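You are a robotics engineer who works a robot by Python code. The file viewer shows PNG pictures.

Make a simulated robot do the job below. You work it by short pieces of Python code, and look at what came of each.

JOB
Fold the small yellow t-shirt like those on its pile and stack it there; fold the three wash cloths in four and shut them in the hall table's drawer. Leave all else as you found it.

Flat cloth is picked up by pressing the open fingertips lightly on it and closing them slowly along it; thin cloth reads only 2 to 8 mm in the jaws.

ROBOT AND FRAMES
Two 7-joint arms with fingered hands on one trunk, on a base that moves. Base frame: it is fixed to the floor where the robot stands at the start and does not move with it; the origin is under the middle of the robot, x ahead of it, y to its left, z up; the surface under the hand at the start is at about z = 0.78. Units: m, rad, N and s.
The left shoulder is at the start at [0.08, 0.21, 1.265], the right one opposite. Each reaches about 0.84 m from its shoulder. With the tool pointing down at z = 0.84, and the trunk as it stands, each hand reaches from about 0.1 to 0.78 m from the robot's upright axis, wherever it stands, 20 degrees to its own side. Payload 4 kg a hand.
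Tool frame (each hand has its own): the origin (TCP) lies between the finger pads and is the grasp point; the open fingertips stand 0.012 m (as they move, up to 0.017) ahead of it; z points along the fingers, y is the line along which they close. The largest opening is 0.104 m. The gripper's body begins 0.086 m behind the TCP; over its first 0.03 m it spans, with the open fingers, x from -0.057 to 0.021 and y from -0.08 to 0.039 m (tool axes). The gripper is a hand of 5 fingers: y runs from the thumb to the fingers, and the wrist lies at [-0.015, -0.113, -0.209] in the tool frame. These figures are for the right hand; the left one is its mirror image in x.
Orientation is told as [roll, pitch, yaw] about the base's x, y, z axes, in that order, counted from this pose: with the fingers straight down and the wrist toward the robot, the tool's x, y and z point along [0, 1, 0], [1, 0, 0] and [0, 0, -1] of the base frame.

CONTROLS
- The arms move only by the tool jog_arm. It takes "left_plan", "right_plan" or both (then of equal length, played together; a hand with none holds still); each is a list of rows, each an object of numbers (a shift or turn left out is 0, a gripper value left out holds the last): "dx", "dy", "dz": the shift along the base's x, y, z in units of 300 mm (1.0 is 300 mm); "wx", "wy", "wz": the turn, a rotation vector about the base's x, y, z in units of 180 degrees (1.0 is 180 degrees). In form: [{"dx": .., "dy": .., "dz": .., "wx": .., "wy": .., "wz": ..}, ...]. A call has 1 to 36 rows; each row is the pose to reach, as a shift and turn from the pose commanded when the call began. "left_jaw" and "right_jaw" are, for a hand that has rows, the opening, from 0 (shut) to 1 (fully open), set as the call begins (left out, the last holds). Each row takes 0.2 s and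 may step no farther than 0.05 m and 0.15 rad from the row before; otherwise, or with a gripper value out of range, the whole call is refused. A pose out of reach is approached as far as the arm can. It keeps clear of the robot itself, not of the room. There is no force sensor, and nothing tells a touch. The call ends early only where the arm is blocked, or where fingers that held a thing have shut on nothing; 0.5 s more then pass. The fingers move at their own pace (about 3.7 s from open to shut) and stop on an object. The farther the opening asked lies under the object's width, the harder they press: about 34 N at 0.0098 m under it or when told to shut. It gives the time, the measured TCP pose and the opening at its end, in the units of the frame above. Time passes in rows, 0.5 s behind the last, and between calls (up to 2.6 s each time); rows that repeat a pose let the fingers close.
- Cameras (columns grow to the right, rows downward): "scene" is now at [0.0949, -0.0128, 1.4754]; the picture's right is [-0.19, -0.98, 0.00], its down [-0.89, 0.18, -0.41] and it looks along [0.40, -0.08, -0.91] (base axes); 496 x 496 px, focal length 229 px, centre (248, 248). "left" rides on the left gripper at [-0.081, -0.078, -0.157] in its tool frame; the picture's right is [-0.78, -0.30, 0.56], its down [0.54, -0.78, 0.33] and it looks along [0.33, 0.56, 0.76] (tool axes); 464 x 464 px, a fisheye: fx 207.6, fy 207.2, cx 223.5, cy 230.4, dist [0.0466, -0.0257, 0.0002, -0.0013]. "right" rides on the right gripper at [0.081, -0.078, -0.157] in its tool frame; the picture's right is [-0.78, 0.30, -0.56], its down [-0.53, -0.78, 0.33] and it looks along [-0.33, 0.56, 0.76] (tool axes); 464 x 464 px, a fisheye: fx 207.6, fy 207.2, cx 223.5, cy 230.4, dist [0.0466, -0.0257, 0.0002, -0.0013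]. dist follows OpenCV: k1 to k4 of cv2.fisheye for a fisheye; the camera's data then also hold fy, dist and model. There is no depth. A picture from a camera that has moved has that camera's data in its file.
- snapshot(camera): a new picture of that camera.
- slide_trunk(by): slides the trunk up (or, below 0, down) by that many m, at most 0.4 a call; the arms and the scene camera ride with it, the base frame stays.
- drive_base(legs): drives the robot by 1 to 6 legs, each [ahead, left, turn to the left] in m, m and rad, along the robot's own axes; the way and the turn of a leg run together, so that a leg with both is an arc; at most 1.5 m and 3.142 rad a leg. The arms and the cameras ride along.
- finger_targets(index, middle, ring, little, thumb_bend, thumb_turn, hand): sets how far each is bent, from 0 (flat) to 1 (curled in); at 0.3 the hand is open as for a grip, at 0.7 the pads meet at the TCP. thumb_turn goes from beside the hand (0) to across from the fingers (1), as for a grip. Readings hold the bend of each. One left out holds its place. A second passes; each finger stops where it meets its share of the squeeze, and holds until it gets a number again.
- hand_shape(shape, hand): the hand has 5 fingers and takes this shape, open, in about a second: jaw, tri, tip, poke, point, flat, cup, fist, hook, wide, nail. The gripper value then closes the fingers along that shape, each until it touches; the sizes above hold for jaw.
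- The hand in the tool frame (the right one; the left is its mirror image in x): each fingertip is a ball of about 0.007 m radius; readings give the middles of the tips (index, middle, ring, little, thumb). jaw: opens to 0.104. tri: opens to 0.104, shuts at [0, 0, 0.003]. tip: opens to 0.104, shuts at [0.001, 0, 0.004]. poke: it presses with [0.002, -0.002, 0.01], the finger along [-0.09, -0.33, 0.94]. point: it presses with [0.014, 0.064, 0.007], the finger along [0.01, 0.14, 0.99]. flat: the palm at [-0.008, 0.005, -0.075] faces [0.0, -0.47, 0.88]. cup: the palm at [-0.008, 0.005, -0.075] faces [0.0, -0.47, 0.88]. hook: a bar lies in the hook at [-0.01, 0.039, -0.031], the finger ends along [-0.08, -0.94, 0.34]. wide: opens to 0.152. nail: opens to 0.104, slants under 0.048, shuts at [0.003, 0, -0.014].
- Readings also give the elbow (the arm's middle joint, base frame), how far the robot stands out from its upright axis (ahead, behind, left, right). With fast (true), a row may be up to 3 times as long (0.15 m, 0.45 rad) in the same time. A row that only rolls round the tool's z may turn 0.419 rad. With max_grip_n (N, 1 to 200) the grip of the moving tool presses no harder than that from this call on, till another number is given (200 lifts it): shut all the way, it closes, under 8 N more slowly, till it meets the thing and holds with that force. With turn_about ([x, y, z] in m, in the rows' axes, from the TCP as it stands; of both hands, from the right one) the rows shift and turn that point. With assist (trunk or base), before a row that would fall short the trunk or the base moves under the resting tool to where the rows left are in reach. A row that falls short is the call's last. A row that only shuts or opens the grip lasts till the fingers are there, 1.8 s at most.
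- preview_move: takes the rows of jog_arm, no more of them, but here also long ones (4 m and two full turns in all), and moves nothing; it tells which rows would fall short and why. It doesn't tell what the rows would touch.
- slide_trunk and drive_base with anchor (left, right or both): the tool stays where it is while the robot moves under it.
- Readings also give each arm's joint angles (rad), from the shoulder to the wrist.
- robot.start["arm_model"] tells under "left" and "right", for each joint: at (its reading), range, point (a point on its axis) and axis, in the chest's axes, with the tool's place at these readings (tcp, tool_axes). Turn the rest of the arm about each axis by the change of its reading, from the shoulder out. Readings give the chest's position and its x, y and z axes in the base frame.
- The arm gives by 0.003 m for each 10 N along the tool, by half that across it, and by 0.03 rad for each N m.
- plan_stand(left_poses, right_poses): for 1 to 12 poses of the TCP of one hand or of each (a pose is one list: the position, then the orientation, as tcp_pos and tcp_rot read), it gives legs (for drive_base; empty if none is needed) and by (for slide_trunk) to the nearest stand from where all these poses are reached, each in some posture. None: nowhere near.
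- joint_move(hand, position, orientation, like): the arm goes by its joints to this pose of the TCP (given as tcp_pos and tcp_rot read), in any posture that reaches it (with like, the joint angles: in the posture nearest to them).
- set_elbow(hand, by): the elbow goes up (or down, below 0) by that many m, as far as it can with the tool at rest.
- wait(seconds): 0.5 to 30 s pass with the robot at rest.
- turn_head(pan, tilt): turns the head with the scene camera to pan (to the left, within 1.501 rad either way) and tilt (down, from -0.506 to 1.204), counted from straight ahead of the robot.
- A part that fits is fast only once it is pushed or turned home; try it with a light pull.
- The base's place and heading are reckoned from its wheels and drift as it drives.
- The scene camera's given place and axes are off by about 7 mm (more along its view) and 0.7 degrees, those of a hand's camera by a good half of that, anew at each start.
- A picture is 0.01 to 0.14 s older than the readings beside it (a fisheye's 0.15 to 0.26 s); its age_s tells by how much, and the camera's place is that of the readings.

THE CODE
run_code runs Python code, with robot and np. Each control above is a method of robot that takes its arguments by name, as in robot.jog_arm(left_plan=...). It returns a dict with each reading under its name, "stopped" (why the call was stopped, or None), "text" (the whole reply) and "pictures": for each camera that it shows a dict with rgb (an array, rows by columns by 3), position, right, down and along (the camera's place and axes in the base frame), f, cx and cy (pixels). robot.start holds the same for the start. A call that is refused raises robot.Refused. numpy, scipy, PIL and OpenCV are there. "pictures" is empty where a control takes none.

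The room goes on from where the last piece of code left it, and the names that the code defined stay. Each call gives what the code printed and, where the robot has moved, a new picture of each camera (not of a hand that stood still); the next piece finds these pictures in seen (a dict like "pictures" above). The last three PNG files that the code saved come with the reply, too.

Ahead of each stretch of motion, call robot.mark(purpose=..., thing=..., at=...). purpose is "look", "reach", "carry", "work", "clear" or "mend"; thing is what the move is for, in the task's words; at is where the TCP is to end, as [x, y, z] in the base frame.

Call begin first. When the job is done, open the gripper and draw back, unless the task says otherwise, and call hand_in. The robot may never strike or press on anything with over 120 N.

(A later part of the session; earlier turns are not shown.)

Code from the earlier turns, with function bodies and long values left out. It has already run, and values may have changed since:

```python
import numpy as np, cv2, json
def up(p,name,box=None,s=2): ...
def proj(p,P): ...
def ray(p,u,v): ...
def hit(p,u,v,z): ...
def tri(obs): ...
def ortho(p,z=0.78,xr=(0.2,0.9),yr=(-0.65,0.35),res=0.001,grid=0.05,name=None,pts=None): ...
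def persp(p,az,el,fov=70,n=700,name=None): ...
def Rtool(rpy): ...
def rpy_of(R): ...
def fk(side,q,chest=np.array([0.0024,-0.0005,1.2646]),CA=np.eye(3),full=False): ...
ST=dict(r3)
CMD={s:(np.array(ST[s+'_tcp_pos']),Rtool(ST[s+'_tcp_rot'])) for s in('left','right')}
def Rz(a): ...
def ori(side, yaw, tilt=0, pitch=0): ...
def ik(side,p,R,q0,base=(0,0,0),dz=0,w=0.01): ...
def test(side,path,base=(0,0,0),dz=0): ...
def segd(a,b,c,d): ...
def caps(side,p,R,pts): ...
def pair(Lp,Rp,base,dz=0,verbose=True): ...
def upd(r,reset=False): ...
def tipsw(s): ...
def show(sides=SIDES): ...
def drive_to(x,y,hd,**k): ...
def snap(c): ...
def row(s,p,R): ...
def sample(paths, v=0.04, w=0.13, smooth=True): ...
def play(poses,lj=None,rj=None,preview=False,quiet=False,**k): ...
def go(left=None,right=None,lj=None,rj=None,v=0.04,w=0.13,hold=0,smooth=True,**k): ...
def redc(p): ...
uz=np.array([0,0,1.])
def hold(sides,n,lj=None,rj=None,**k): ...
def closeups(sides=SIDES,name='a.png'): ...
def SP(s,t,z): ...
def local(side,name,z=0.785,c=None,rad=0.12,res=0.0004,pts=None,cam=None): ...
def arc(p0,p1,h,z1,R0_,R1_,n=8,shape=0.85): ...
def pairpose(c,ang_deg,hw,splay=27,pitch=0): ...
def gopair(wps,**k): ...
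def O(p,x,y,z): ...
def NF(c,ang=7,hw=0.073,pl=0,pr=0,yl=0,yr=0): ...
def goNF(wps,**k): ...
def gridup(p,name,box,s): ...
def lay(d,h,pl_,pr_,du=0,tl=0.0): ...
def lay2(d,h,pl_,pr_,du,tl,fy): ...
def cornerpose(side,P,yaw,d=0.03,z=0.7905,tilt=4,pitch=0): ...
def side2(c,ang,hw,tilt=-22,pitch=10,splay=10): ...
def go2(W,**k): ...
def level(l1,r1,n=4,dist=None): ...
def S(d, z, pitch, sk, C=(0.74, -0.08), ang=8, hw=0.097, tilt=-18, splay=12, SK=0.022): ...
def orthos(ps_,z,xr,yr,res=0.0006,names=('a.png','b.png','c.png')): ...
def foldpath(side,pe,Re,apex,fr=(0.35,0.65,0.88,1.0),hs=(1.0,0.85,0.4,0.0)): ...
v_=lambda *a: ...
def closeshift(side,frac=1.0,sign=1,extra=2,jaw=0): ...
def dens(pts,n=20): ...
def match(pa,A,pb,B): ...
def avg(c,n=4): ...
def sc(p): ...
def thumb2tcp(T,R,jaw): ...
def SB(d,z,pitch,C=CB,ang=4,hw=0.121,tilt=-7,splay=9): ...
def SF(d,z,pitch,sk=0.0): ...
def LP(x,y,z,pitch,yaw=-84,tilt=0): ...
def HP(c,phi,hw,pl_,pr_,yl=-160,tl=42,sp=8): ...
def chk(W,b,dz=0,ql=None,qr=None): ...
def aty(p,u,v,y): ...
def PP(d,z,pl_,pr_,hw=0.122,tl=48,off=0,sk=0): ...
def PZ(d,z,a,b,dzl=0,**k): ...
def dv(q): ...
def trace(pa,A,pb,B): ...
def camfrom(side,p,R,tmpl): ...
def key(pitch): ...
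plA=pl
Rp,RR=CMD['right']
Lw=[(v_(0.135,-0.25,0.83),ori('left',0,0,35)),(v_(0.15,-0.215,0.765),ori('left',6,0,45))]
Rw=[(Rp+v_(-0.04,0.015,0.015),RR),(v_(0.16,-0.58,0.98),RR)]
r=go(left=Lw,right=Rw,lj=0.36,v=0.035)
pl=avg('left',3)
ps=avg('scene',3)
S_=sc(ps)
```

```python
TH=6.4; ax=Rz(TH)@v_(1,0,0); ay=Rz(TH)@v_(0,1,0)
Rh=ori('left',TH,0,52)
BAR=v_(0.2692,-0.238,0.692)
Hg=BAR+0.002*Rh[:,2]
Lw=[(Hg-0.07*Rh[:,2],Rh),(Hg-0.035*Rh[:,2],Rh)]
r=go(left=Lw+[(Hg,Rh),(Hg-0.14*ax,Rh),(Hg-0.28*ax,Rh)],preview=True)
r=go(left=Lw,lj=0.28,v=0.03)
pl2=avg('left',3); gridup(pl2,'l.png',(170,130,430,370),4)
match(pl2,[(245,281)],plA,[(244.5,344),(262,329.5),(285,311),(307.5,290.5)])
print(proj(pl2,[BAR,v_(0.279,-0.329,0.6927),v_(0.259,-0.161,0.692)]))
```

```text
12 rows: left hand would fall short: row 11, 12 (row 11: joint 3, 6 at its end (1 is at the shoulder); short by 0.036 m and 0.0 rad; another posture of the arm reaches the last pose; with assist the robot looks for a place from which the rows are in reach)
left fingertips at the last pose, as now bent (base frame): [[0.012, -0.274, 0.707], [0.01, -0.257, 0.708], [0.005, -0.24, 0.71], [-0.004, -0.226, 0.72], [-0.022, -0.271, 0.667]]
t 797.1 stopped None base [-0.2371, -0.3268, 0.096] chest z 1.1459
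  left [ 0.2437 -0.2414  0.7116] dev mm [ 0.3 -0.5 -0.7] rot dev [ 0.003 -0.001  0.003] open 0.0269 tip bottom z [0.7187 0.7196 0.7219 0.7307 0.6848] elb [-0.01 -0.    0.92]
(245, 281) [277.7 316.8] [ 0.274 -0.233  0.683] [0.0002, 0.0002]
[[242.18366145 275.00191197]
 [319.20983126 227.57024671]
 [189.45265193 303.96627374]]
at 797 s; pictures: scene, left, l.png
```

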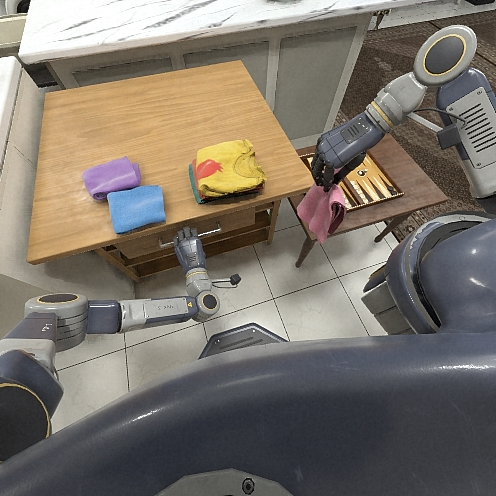

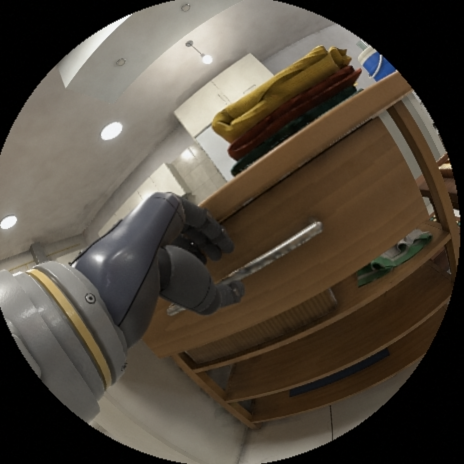

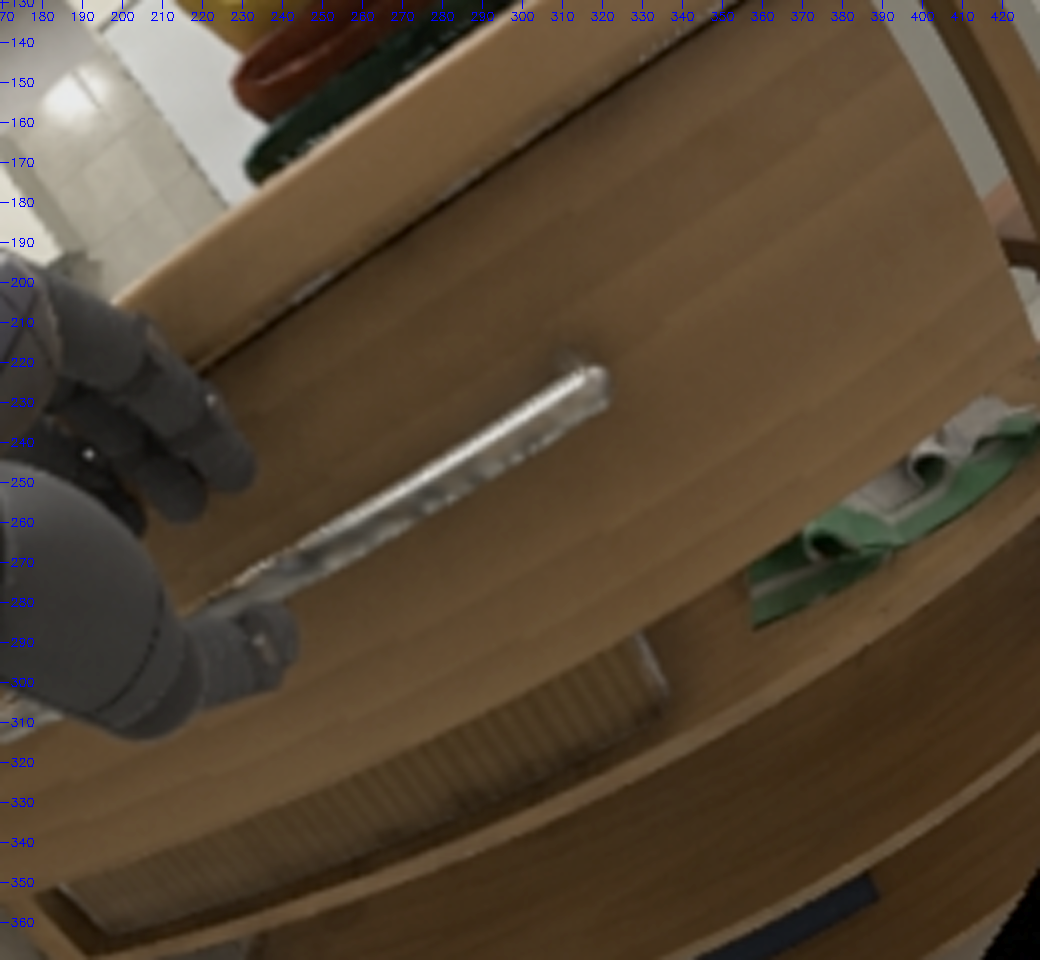

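```python
print(ST['left_joint angles'])
for pe in (52,35,20,70):
  for D in (0.2,0.24,0.28):
    W=[(Hg,Rh)]+[(BAR-D*f*ax+0.002*ori('left',TH,0,52+(pe-52)*f)[:,2],ori('left',TH,0,52+(pe-52)*f)) for f in (0.33,0.66,1)]
    poses=sample({'left':W},0.03,0.13,True)
    rr=robot.preview_move(left_plan=[row('left',*x) for x in poses['left']])
    print(pe,D,len(poses['left']),rr['text'].split('\n')[0][:200])
```

```text
[0.379, 0.674, -2.244, 1.272, -0.904, -1.562, 2.217]
52 0.2 8 every row is in reach
52 0.24 10 left hand would fall short: row 10 (row 10: joint 3, 6 at its end (1 is at the shoulder); short by 0.028 m and 0.0 rad; another posture of the arm reaches the last pose; with assist the robot looks fo
52 0.28 11 left hand would fall short: row 9, 10, 11 (row 9: joint 3, 6 at its end (1 is at the shoulder); short by 0.011 m and 0.0 rad; another posture of the arm reaches the last pose; with assist the robot lo
35 0.2 8 every row is in reach
35 0.24 10 every row is in reach
35 0.28 11 left hand would fall short: row 10, 11 (row 10: joint 3, 6 at its end (1 is at the shoulder); short by 0.018 m and 0.017 rad; another posture of the arm reaches the last pose; with assist the robot lo
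20 0.2 8 every row is in reach
20 0.24 10 every row is in reach
20 0.28 11 every row is in reach
70 0.2 8 every row is in reach
70 0.24 10 left hand would fall short: row 10 (row 10: joint 3, 6 at its end (1 is at the shoulder); short by 0.026 m and 0.035 rad; another posture of the arm reaches the last pose; with assist the robot looks 
70 0.28 11 left hand would fall short: row 9, 10, 11 (row 9: joint 3, 6 at its end (1 is at the shoulder); short by 0.01 m and 0.017 rad; another posture of the arm reaches the last pose; with assist the robot l
at 797 s; pictures: scene
```

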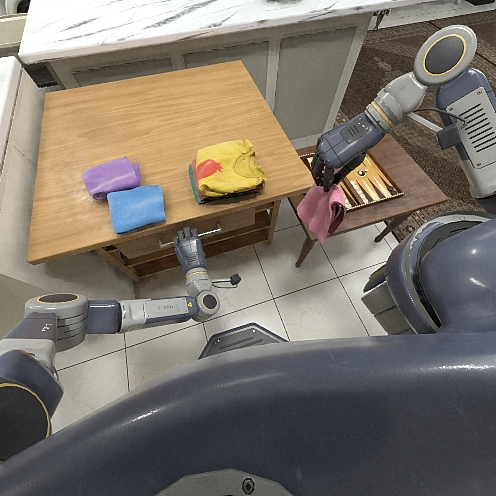

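```python
def HB(D,pe): 
    R=ori('left',TH,0,pe); return (BAR-D*ax+0.002*R[:,2],R)
r=go(left=[(Hg-0.015*Rh[:,2],Rh),(Hg,Rh)],v=0.02,quiet=True)
robot.mark(purpose='work',thing="hall table's drawer",at=[float(x) for x in HB(0.18,32)[0]])
r=hold(['left'],1,lj=0)
print(np.array(ST['left_fingertips']).round(4))
r=go(left=[HB(0.02,51),HB(0.1,42),HB(0.18,32)],v=0.022)
print(np.array(ST['left_fingertips']).round(4))
pl=snap('left'); ps=avg('scene',2); S_=sc(ps); pr=snap('right')
up(ps,'s.png',(60,130,330,350),4); up(pr,'r.png',(100,60,330,290),4)
```

```text
t 799.7 stopped None base [-0.2371, -0.3268, 0.096] chest z 1.1451
  left [ 0.2709 -0.238   0.6876] dev mm [ 0.1 -0.2 -3.2] rot dev [ 0.007  0.002 -0.001] open 0.0 tip bottom z [0.6813 0.679  0.6821 0.6941 0.6757] elb [-0.   -0.02  0.92]
[[-0.0056  0.002   0.0013]
 [ 0.0106 -0.0003  0.0024]
 [ 0.0282  0.0023  0.0008]
 [ 0.0433  0.0082 -0.0109]
 [ 0.0001 -0.0047  0.002 ]]
t 802.1 stopped None base [-0.2371, -0.3268, 0.096] chest z 1.1449
  left [ 0.0929 -0.2591  0.6834] dev mm [ 1.5 -1.2 -6.9] rot dev [ 0.005 -0.003 -0.01 ] open 0.0 tip bottom z [0.6753 0.6746 0.6764 0.6905 0.6722] elb [-0.04  0.01  0.9 ]
[[-0.0063  0.0006  0.0016]
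 [ 0.0111 -0.0018  0.0011]
 [ 0.0272 -0.0003 -0.0001]
 [ 0.044   0.0071 -0.012 ]
 [ 0.0001 -0.0047  0.002 ]]
at 802 s; pictures: scene, left, s.png, r.png
```

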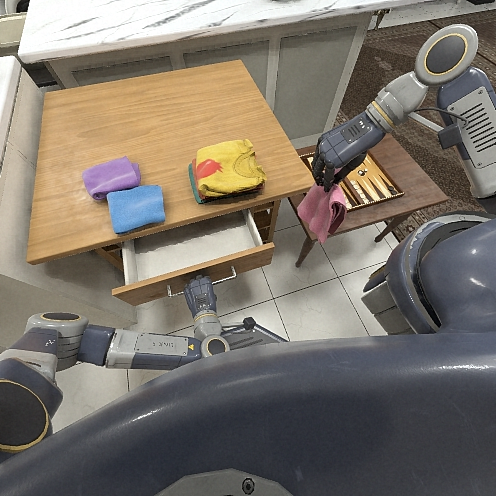

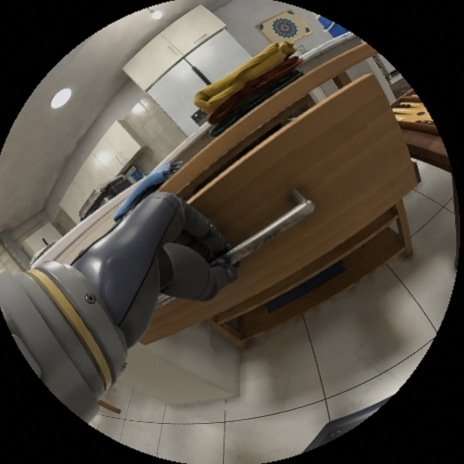

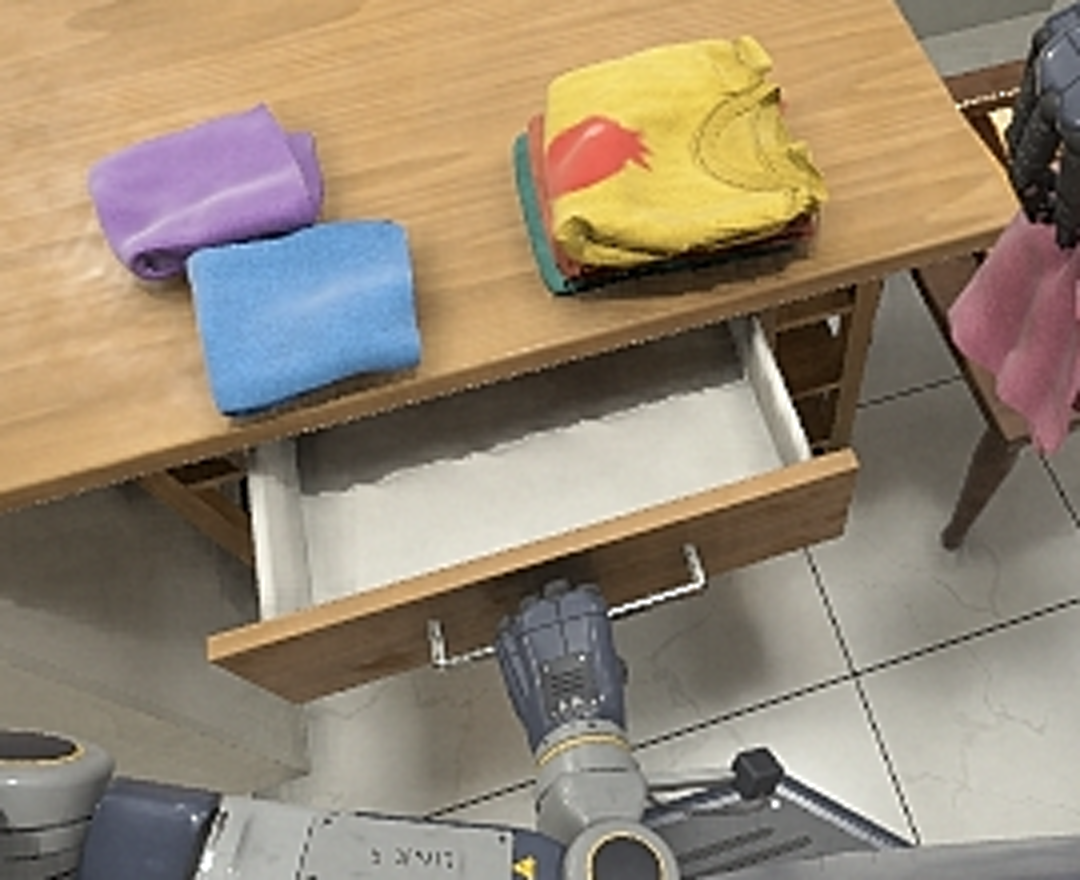

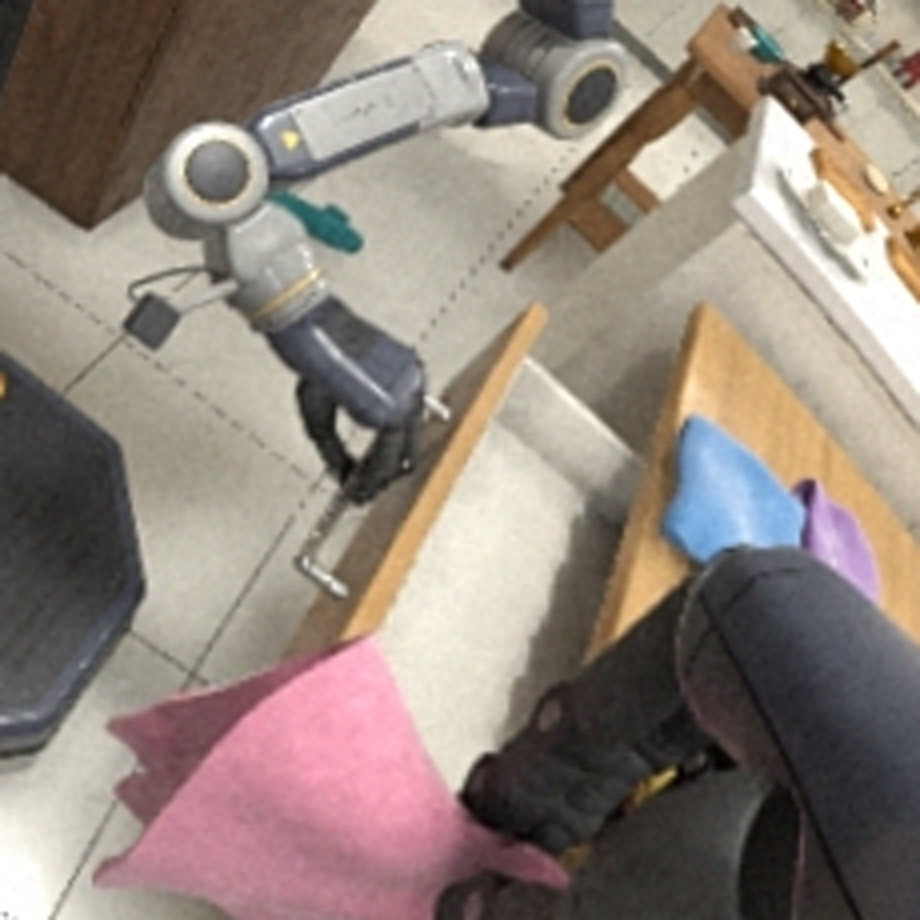

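```python
def HB(D,pe,dep=0.009): 
    R=ori('left',TH,0,pe); return (BAR-D*ax+dep*R[:,2]-0.0005*uz-0.004*ax,R)
W=[HB(0.205,29),HB(0.235,25),HB(0.27,21)]
print(W[0][0],CMD['left'][0],ST['left_tcp_pos'])
r=go(left=W,v=0.015,preview=True)
r=go(left=W,v=0.015)
print(r['text'][:700])
pl=snap('left'); ps=avg('scene',2); S_=sc(ps); pr=avg('right',2)
gridup(ps,'s.png',(90,170,310,350),5); gridup(pr,'r.png',(130,90,300,290),5)
```

```text
[ 0.0658386  -0.26081064  0.68362842] [ 0.09137501 -0.25794627  0.6903039 ] [0.0929, -0.2591, 0.6834]
7 rows: every row is in reach
left fingertips at the last pose, as now bent (base frame): [[0.002, -0.274, 0.681], [-0.003, -0.258, 0.681], [-0.004, -0.242, 0.682], [-0.002, -0.225, 0.695], [-0.004, -0.269, 0.679]]
t 803.9 stopped None base [-0.2371, -0.3268, 0.096] chest z 1.1449
  left [ 0.0026 -0.2699  0.6802] dev mm [ 2.5 -1.7 -2.9] rot dev [ 0.004 -0.006 -0.012] open 0.0 tip bottom z [0.6722 0.6716 0.6743 0.6863 0.6717] elb [-0.02 -0.03  0.9 ]
clock: 803.9
left_tcp_pos: [0.0026, -0.2699, 0.6802]
left_tcp_rot: [0.004, -0.373, 0.098]
left_opening: 0.0
left_shape: jaw
left_bend: [0.72, 0.73, 0.72, 0.7, 0.72, 1.0]
left_fingertips: [[-0.0062, 0.0023, 0.0019], [0.0111, -0.0018, 0.0011], [0.0275, -0.0002, -0.0012], [0.0433, 0.0079, -0.0108], [0.0008, -0.0034, 0.0003]]
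left_joint angles: [0.328, 0.564, -2.566, 1.759, -0.499, -1.929, 2.19]
left_elbow: [-0.022, -0.026, 0.9]
right_tcp_pos: [0.1606, -0.5808, 0.979]
right_tcp_rot: [-0.054, 0.005, 1.7]
right_opening: 0.0
right_shape: jaw
right_bend: [0.69, 0.7, 0.71, 0.72, 0.66, 1.0]
right_fingertips: [[0.0066, 0.0036, 0.0043], [-0.0107, 0.0044, 0.0057], [-0.0286, 0.0001, 0.0004], [-0.0417, 0.0
at 804 s; pictures: scene, left, s.png, r.png
```

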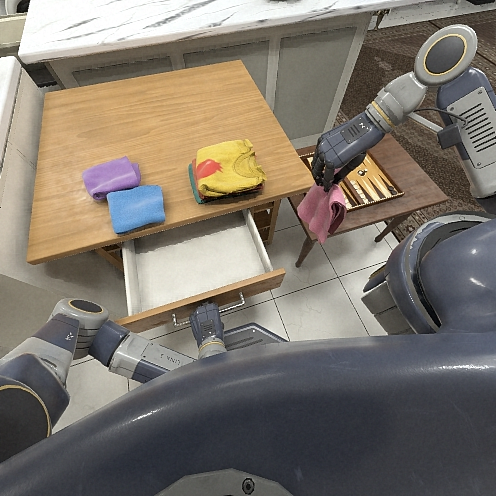

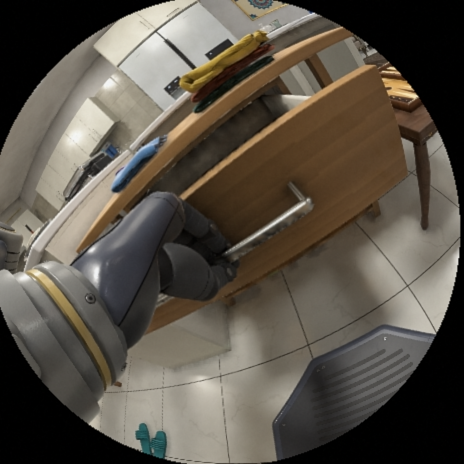

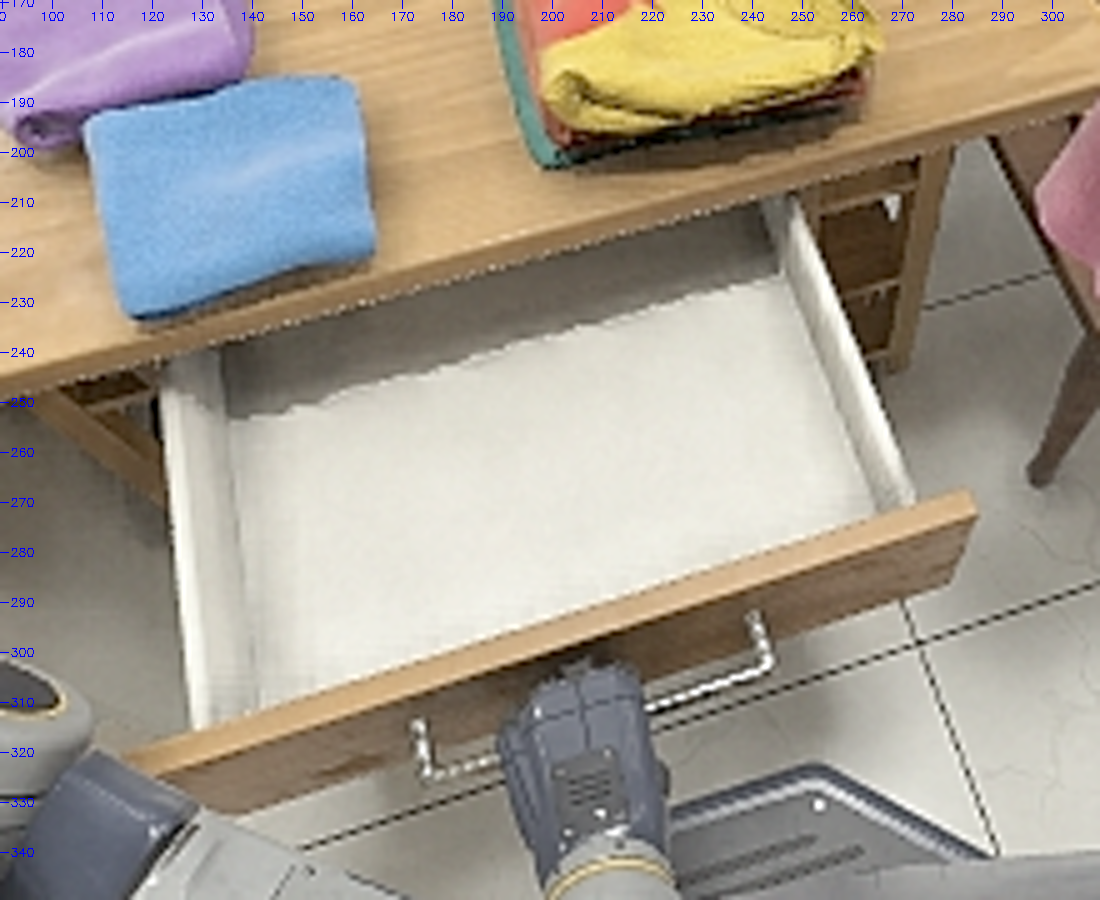

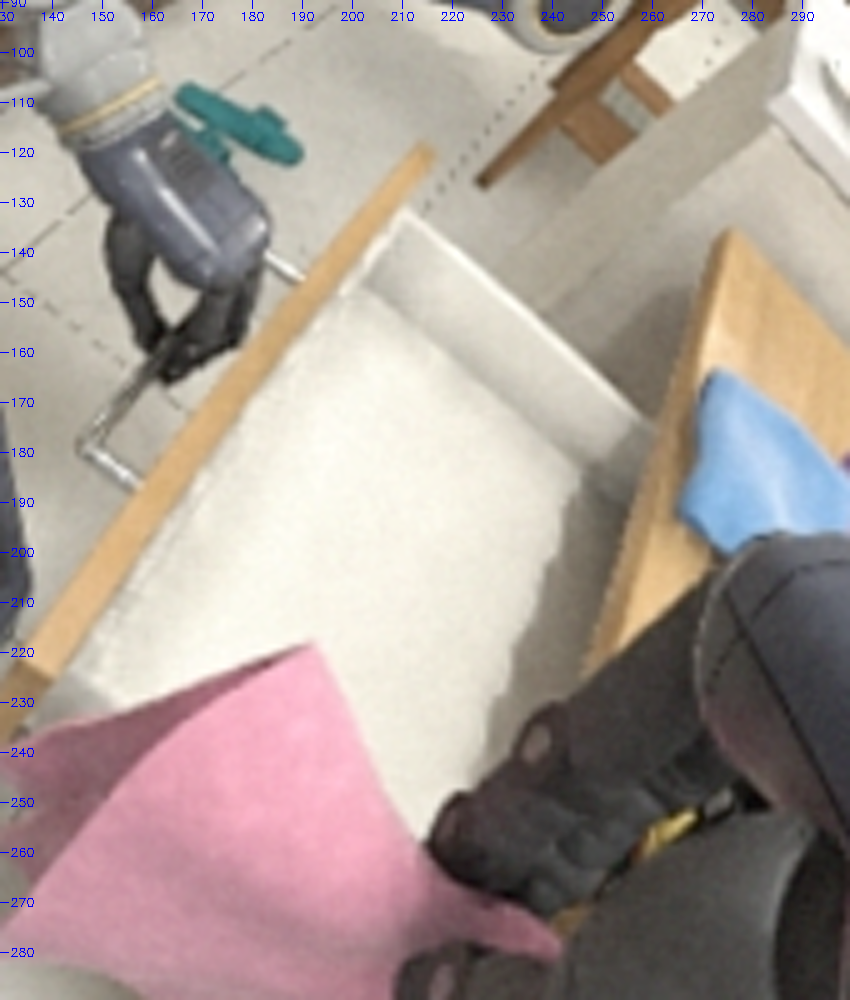

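```python
O=v_(0.285,-0.23,0)
def dl(q): q=np.asarray(q); return np.round([(q-O)@ax,(q-O)@ay,q[2]],3)
X,e=tri([(pr,246,182),(S_,135.5,253.5)]); print('floor at left wall',X,e,dl(X))
def mt(pa,A,pb,B):
    B=dens(B)
    for r_ in A:
        res=[(tri([(pa,*r_),(pb,*l_)])) for l_ in B]
        k=int(np.argmin([x[1][0] for x in res])); print(r_,B[k].round(1),dl(res[k][0]),res[k][1])
print('left wall top'); mt(pr,[(213,133),(235,152),(256,172)],S_,[(122.5,243),(125.5,280),(129,314)])
print('left floor edge'); mt(pr,[(205,148),(225,164),(246,182)],S_,[(134,241),(137.5,275),(141,310)])
print('front top right outer',dl(tri([(pr,133,222),(S_,284.5,272.5)])[0]),dl(tri([(pr,140,225),(S_,282,268)])[0]), dl(tri([(pl,376,64),(S_,284.5,272.5)])[0]))
print('handle R',dl(tri([(pr,146,179),(S_,243.5,302.5)])[0]),dl(tri([(pl,310,206),(S_,243.5,302.5)])[0]),dl(tri([(pr,146,179),(pl,310,206)])[0]))
for z in (0.63,0.64,0.65): print(z,'right floor edge',dl(hit(S_,246,225,z)),dl(hit(S_,265,272,z)),'left',dl(hit(S_,135.5,253.5,z)),dl(hit(S_,141,310,z)))
for z in (0.71,0.72,0.73): print(z,'right top edge',dl(hit(S_,247.5,210,z)),dl(hit(S_,271.5,269,z)))
print('front inner top',dl(hit(S_,282,268,0.75)),dl(hit(S_,130,314.5,0.75)),dl(hit(pr,217,121,0.75)),dl(hit(pr,140,225,0.75)))
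print('table edge',dl(hit(S_,180,224.5,0.775)),dl(hit(pr,255,200,0.775)))
```

```text
floor at left wall [ 0.2578352  -0.03649726  0.65407437] [0.0007, 0.0007] [-0.005  0.195  0.654]
left wall top
(213, 133) [129. 314.] [-0.223  0.21   0.71 ] [0.0007, 0.0007]
(235, 152) [125.5 280. ] [-0.12   0.211  0.711] [0.0006, 0.0006]
(256, 172) [123.  248.8] [-0.01   0.211  0.709] [0.0004, 0.0004]
left floor edge
(205, 148) [141. 310.] [-0.205  0.2    0.646] [0.0043, 0.0043]
(225, 164) [138.4 284.2] [-0.113  0.201  0.646] [0.001, 0.001]
(246, 182) [135.3 253.5] [-0.005  0.196  0.653] [0.0008, 0.0008]
front top right outer [-0.251 -0.238  0.736] [-0.236 -0.236  0.738] [-0.253 -0.235  0.747]
handle R [-0.287 -0.103  0.691] [-0.285 -0.102  0.689] [-0.288 -0.102  0.69 ]
0.63 right floor edge [ 0.003 -0.201  0.63 ] [-0.195 -0.205  0.63 ] left [0.01  0.204 0.63 ] [-0.195  0.207  0.63 ]
0.64 right floor edge [-0.003 -0.2    0.64 ] [-0.199 -0.204  0.64 ] left [0.004 0.201 0.64 ] [-0.198  0.203  0.64 ]
0.65 right floor edge [-0.009 -0.198  0.65 ] [-0.202 -0.202  0.65 ] left [-0.002  0.197  0.65 ] [-0.202  0.2    0.65 ]
0.71 right top edge [ 0.011 -0.21   0.71 ] [-0.219 -0.212  0.71 ]
0.72 right top edge [ 0.004 -0.208  0.72 ] [-0.223 -0.21   0.72 ]
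0.73 right top edge [-0.003 -0.206  0.73 ] [-0.226 -0.208  0.73 ]
front inner top [-0.239 -0.233  0.75 ] [-0.238  0.191  0.75 ] [-0.242  0.222  0.75 ] [-0.237 -0.242  0.75 ]
table edge [-0.022  0.014  0.775] [-0.02   0.007  0.775]
at 804 s; pictures: none, as the robot has not moved
```

```python
pl=avg('left',3)
gridup(pl,'l.png',(130,60,330,210),5)
def hitplane(p,u,v,P0,n):
    d=ray(p,u,v); o=np.array(p['position']); return o+d*((P0-o)@n)/(d@n)
for uv in [(263,96),(272,118),(310,97)]: print(uv,dl(hitplane(pl,*uv,O-0.205*ay,ay)))
print('far visible floor',dl(hit(S_,190,223.5,0.645)))
gridup(pr,'r.png',(110,200,270,365),6)
gridup(ps,'s.png',(285,160,365,255),10)
```

```text
(263, 96) [ 0.149 -0.205  0.708]
(272, 118) [ 0.232 -0.205  0.623]
(310, 97) [-0.126 -0.205  0.714]
far visible floor [ 0.064 -0.004  0.645]
at 804 s; pictures: l.png, r.png, s.png
```

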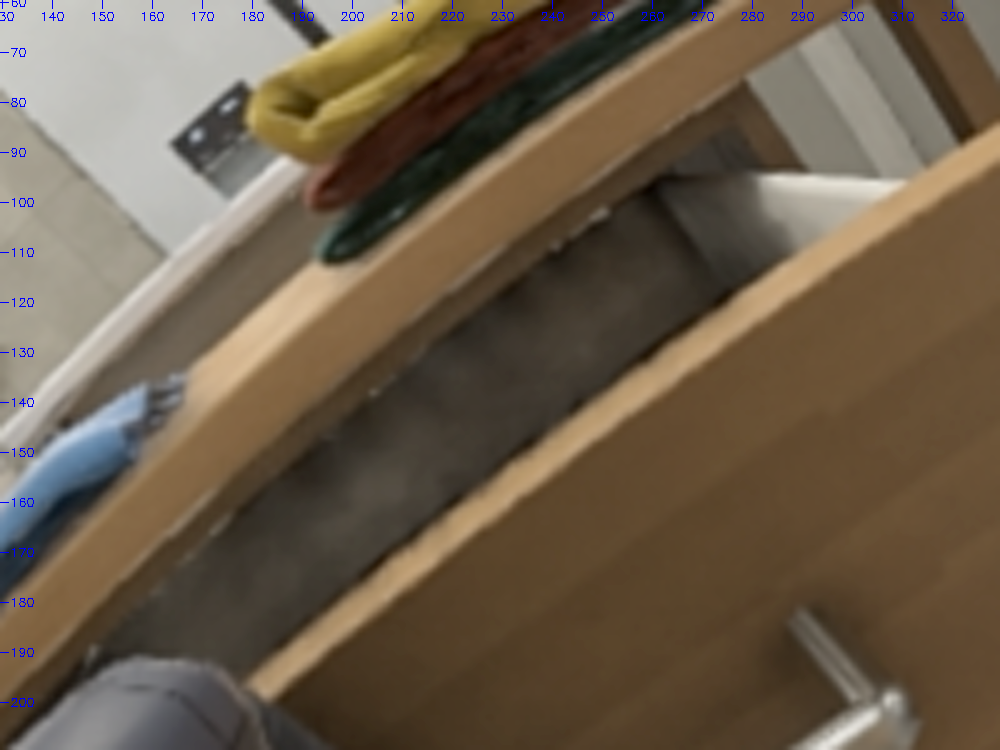

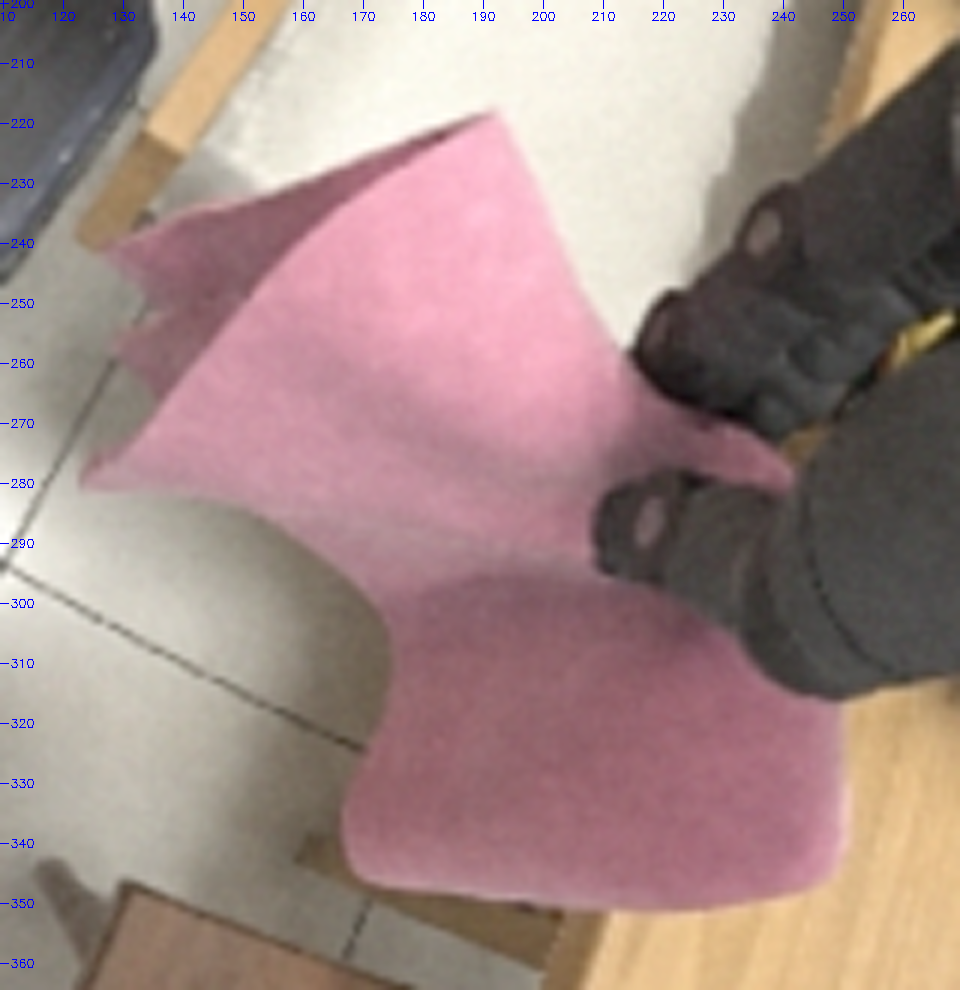

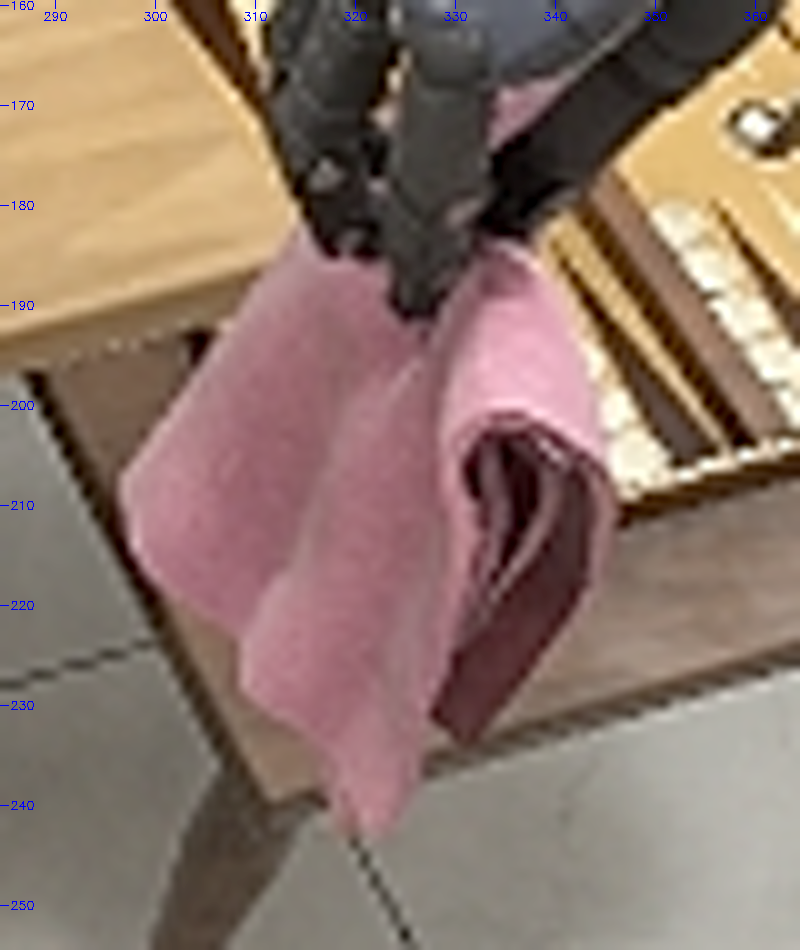

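```python
def DL(a,b,z): return O+a*ax+b*ay+z*uz
Lp,LR=CMD['left']; Rp,RR=CMD['right']
Lp=np.array(ST['left_tcp_pos'])-0.002*ax
zt=LR[:,2]
Lw=[(Lp-0.03*zt,LR),(Lp-0.05*zt+0.05*uz+0.01*ay,ori('left',TH,0,17)),(DL(-0.27,0.12,0.84),ori('left',0,0,14)),(DL(-0.19,0.27,0.895),ori('left',-15,0,12)),(DL(-0.13,0.35,0.92),ori('left',-30,0,10))]
R1=ori('right',TH+90,3,0)
Rw=[(DL(-0.16,-0.32,0.978),RR),(DL(-0.145,-0.26,0.97),R1),(DL(-0.125,-0.12,0.95),R1),(DL(-0.118,0.03,0.91),R1),(DL(-0.118,0.13,0.86),R1)]
r=go(left=Lw,right=Rw,preview=True)
```

```text
14 rows: left hand would fall short: row 2, 3, 4, 5, 6, 7, 8, 9, 10, 11, 12, 13, 14 (row 2: joint 3, 6 at its end (1 is at the shoulder); short by 0.042 m and 0.035 rad; another posture of the arm reaches the last pose; with assist the robot looks for a place from which the rows are in reach)
left fingertips at the last pose, as now bent (base frame): [[0.116, 0.096, 0.918], [0.121, 0.113, 0.918], [0.129, 0.127, 0.92], [0.144, 0.138, 0.931], [0.115, 0.105, 0.918]]
right fingertips at the last pose, as now bent (base frame): [[0.147, -0.112, 0.855], [0.164, -0.109, 0.854], [0.181, -0.111, 0.86], [0.196, -0.108, 0.874], [0.156, -0.129, 0.856]]
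at 804 s; pictures: scene
```

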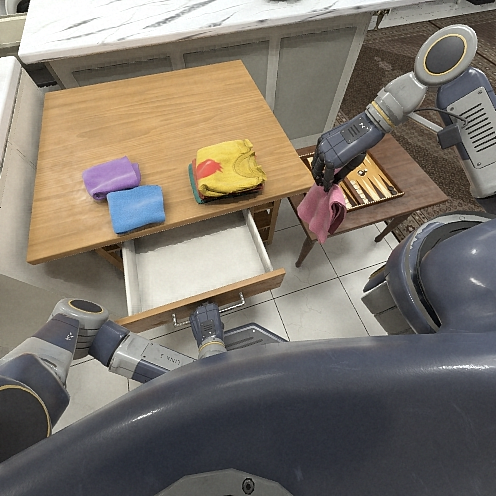

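```python
base=[ST['robot x, y, heading'][0],ST['robot x, y, heading'][1],np.degrees(ST['robot x, y, heading'][2])]
def chain(side,W,dz=-0.12,v=0.02):
    q=np.array(ST[side+'_joint angles']); poses=sample({side:W},v,0.1,True)[side]; worst=0
    for i,(p,R) in enumerate(poses):
        q,e,a,pts=ik(side,p,R,q,base,dz); worst=max(worst,e)
        if i%3==0 or i==len(poses)-1: print(i,dl(p),q.round(2),round(e,3),round(a,3))
def pv(**k):
    poses=sample(k,0.035,0.13,True); n=len(next(iter(poses.values())))
    rr=robot.preview_move(**{s+'_plan':[row(s,*x) for x in poses[s]] for s in poses}); print(n,rr['text'].split('\n')[0][:230])
Lw=[(Lp-0.022*zt,ori('left',TH,0,18)),(Lp+0.05*uz-0.012*ax+0.02*ay,ori('left',-2,0,10)),(DL(-0.295,0.07,0.79),ori('left',-15,0,4)),(DL(-0.26,0.17,0.85),ori('left',-28,0,3)),(DL(-0.18,0.29,0.90),ori('left',-33,0,6)),(DL(-0.13,0.35,0.92),ori('left',-33,0,10))]
pv(left=Lw); chain('left',Lw)
```

```text
15 left hand would fall short: row 3, 4, 5, 6, 7, 8, 9, 10, 11, 12, 13, 14, 15 (row 3: joint 3 at its end (1 is at the shoulder); short by 0.025 m and 0.087 rad; another posture of the arm reaches the last pose; with assist the robot
0 [-0.295 -0.008  0.701] [ 0.32  0.6  -2.52  1.87 -0.42 -1.96  2.15] 0.002 0.006
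3 [-0.299  0.024  0.745] [ 0.14  1.01 -2.52  2.2   0.   -1.89  2.3 ] 0.008 0.05
6 [-0.295  0.067  0.788] [ 0.73  1.15 -2.52  2.45 -0.05 -1.54  1.74] 0.016 0.093
9 [-0.283  0.115  0.821] [ 1.82  1.22 -2.52  2.52  0.21 -0.81  0.68] 0.009 0.048
12 [-0.262  0.165  0.848] [ 1.73  1.72 -2.36  2.5   0.4  -0.39  0.78] 0.0 0.0
15 [-0.236  0.213  0.87 ] [ 1.65  2.06 -2.34  2.36  0.54  0.03  0.84] 0.0 0.0
18 [-0.203  0.26   0.889] [ 1.68  2.11 -2.26  2.17  0.01  0.29  1.42] 0.0 0.0
21 [-0.168  0.306  0.906] [ 1.66  2.1  -2.22  1.96 -0.    0.5   1.45] 0.0 0.0
24 [-0.13  0.35  0.92] [ 1.61  2.04 -2.2   1.73  0.01  0.66  1.45] 0.0 0.0
at 804 s; pictures: scene
```

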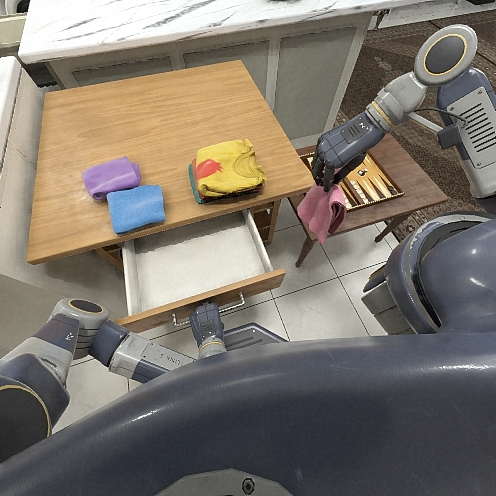

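```python
for yw in (TH,-5):
  Lw=[(Lp-0.022*zt,ori('left',TH,0,17)),(DL(-0.295,-0.008,0.74),ori('left',(TH+yw)/2,0,7)),(DL(-0.28,-0.005,0.775),ori('left',yw,0,0)),(DL(-0.21,0.03,0.80),ori('left',yw-6,0,0)),(DL(-0.13,0.16,0.86),ori('left',-18,0,4)),(DL(-0.10,0.34,0.92),ori('left',-30,0,10))]
  pv(left=Lw); chain('left',Lw)
```

```text
16 left hand would fall short: row 12 (row 12: the arm would meet the robot's body; short by 0.022 m and 0.035 rad; another posture of the arm reaches the last pose; with assist the robot looks for a place from which the rows are in 
0 [-0.295 -0.008  0.701] [ 0.31  0.61 -2.52  1.88 -0.4  -1.96  2.16] 0.0 0.0
3 [-0.289 -0.007  0.761] [ 0.42  0.71 -2.29  2.17 -0.14 -1.93  1.92] 0.0 0.0
6 [-0.245  0.008  0.789] [ 0.57  0.87 -2.15  2.25  0.06 -1.78  1.73] 0.0 0.0
9 [-0.198  0.042  0.807] [ 0.78  1.08 -2.11  2.28  0.21 -1.51  1.56] 0.0 0.0
12 [-0.163  0.086  0.829] [ 1.02  1.32 -2.08  2.3   0.37 -1.16  1.36] 0.0 0.0
15 [-0.137  0.137  0.851] [ 1.22  1.58 -2.05  2.25  0.58 -0.76  1.13] 0.0 0.0
18 [-0.124  0.19   0.871] [ 1.33  1.86 -2.12  2.17  0.79 -0.33  0.94] 0.0 0.0
21 [-0.114  0.244  0.89 ] [ 1.33  2.11 -2.3   2.04  0.57  0.11  1.19] 0.0 0.001
24 [-0.105  0.301  0.909] [ 1.43  2.11 -2.29  1.86  0.25  0.4   1.41] 0.0 0.0
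26 [-0.1   0.34  0.92] [ 1.46  2.1  -2.3   1.72  0.22  0.58  1.38] 0.0 0.0
16 left hand would fall short: row 11 (row 11: the arm would meet the robot's body; short by 0.008 m and 0.017 rad; another posture of the arm reaches the last pose; with assist the robot looks for a place from which the rows are in 
0 [-0.295 -0.008  0.701] [ 0.31  0.61 -2.52  1.88 -0.4  -1.96  2.16] 0.0 0.0
3 [-0.29  -0.007  0.761] [ 0.42  0.83 -2.36  2.2  -0.11 -1.82  1.9 ] 0.0 0.0
6 [-0.246  0.008  0.789] [ 0.58  1.05 -2.23  2.29  0.12 -1.58  1.7 ] 0.0 0.0
9 [-0.198  0.041  0.806] [ 0.78  1.27 -2.18  2.29  0.26 -1.29  1.55] 0.0 0.0
12 [-0.163  0.085  0.828] [ 0.98  1.48 -2.14  2.29  0.39 -0.99  1.41] 0.0 0.0
15 [-0.137  0.137  0.851] [ 1.16  1.71 -2.13  2.24  0.53 -0.65  1.27] 0.0 0.0
18 [-0.124  0.189  0.871] [ 1.28  1.94 -2.18  2.17  0.62 -0.27  1.17] 0.0 0.0
21 [-0.114  0.244  0.89 ] [ 1.33  2.11 -2.3   2.04  0.56  0.11  1.2 ] 0.0 0.0
24 [-0.105  0.301  0.908] [ 1.43  2.11 -2.29  1.86  0.25  0.4   1.41] 0.0 0.0
26 [-0.1   0.34  0.92] [ 1.46  2.1  -2.3   1.72  0.22  0.58  1.38] 0.0 0.0
at 804 s; pictures: scene
```

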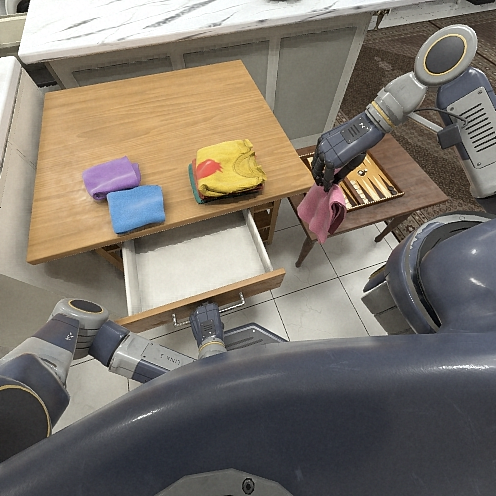

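```python
Lw=[(Lp-0.022*zt,ori('left',TH,0,17)),(DL(-0.295,-0.008,0.74),ori('left',TH,0,7)),(DL(-0.28,-0.005,0.777),ori('left',4,0,0)),(DL(-0.19,0.02,0.805),ori('left',0,0,0)),(DL(-0.07,0.14,0.85),ori('left',-12,0,8)),(DL(0.0,0.33,0.885),ori('left',-30,0,15))]
Rw=[(DL(-0.163,-0.333,0.979),RR),(DL(-0.162,-0.33,0.978),RR),(DL(-0.158,-0.315,0.977),R1),(DL(-0.145,-0.26,0.97),R1),(DL(-0.125,-0.11,0.94),R1),(DL(-0.118,0.08,0.86),R1)]
pv(left=Lw); pv(left=Lw,right=Rw)
```

```text
17 left hand would fall short: row 14 (row 14: the arm would meet the robot's body; short by 0.011 m and 0.017 rad; another posture of the arm reaches the last pose; with assist the robot looks for a place from which the rows are in 
17 left hand would fall short: row 14 (row 14: the arm would meet the robot's body; short by 0.011 m and 0.017 rad; another posture of the arm reaches the last pose; with assist the robot looks for a place from which the rows are in 
at 804 s; pictures: scene
```

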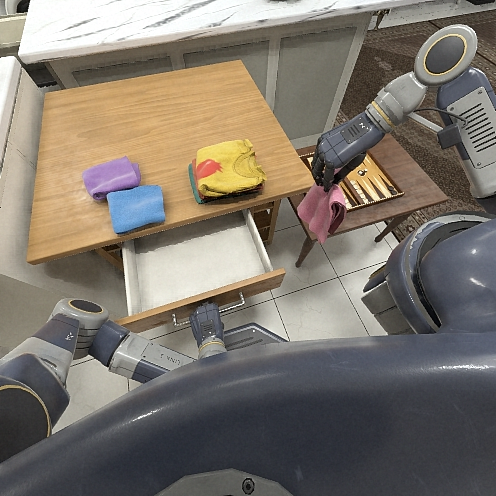

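```python
head=[(Lp-0.022*zt,ori('left',TH,0,17)),(DL(-0.295,-0.008,0.74),ori('left',TH,0,7)),(DL(-0.28,-0.005,0.777),ori('left',TH,0,0))]
V={}
for nm,(y1,p1,y2,p2,y3,p3) in {'a':(6,4,6,18,0,28),'b':(10,0,12,5,10,10),'c':(3,3,-5,20,-20,30),'d':(6,0,6,10,6,15)}.items():
    V[nm]=head+[(DL(-0.18,0.02,0.805),ori('left',y1,0,p1)),(DL(-0.04,0.13,0.85),ori('left',y2,0,p2)),(DL(0.02,0.32,0.885),ori('left',y3,0,p3))]
    print(nm,end=' '); pv(left=V[nm]); print('   ',end=''); pv(left=V[nm],right=Rw)
```

```text
a 18 every row is in reach
   18 every row is in reach
b 18 every row is in reach
   18 every row is in reach
c 18 every row is in reach
   18 every row is in reach
d 18 every row is in reach
   18 every row is in reach
at 804 s; pictures: scene
```

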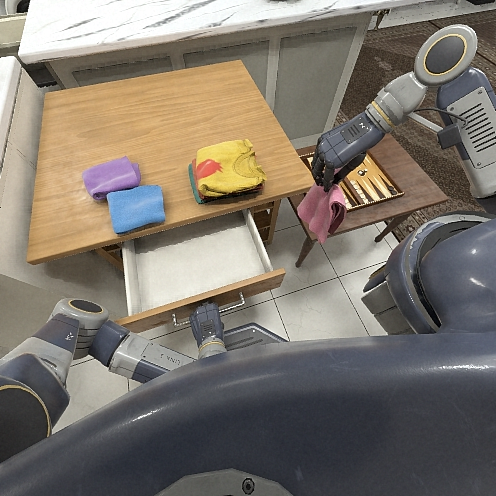

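```python
robot.mark(purpose='clear',thing="hall table's drawer",at=[float(x) for x in V['c'][-1][0]])
r=play({'left':[(Lp,LR)]*4},lj=0.2,quiet=True)
print(ST['left_opening'],np.array(ST['left_fingertips']).round(4))
robot.mark(purpose='carry',thing='pink wash cloth',at=[float(x) for x in Rw[-1][0]])
r=go(left=V['c'],right=Rw,v=0.033)
pl=snap('left'); ps=avg('scene',2); S_=sc(ps); pr=snap('right')
gridup(ps,'s.png',(90,150,310,350),5); up(pr,'r.png'); up(pl,'l.png')
```

```text
0.0209 [[-0.006   0.0166  0.0041]
 [ 0.0115  0.0197  0.0037]
 [ 0.0265  0.0179 -0.0002]
 [ 0.0431  0.0225 -0.012 ]
 [-0.0004 -0.0172  0.0034]]
t 810.3 stopped None base [-0.2371, -0.3268, 0.096] chest z 1.1461
  left [0.2697 0.0899 0.8837] dev mm [ 0.5 -0.3 -1.3] rot dev [-0.    -0.    -0.002] open 0.0221 tip bottom z [0.8823 0.883  0.8858 0.897  0.8649] elb [-0.19  0.19  1.15]
  right [ 0.1593 -0.1634  0.8595] dev mm [ 0.5  0.3 -0.5] rot dev [0.004 0.001 0.002] open 0.0 tip bottom z [0.8479 0.8474 0.853  0.8659 0.8482] elb [ 0.14 -0.57  1.04]
at 811 s; pictures: scene, right, left, s.png, r.png, l.png
```

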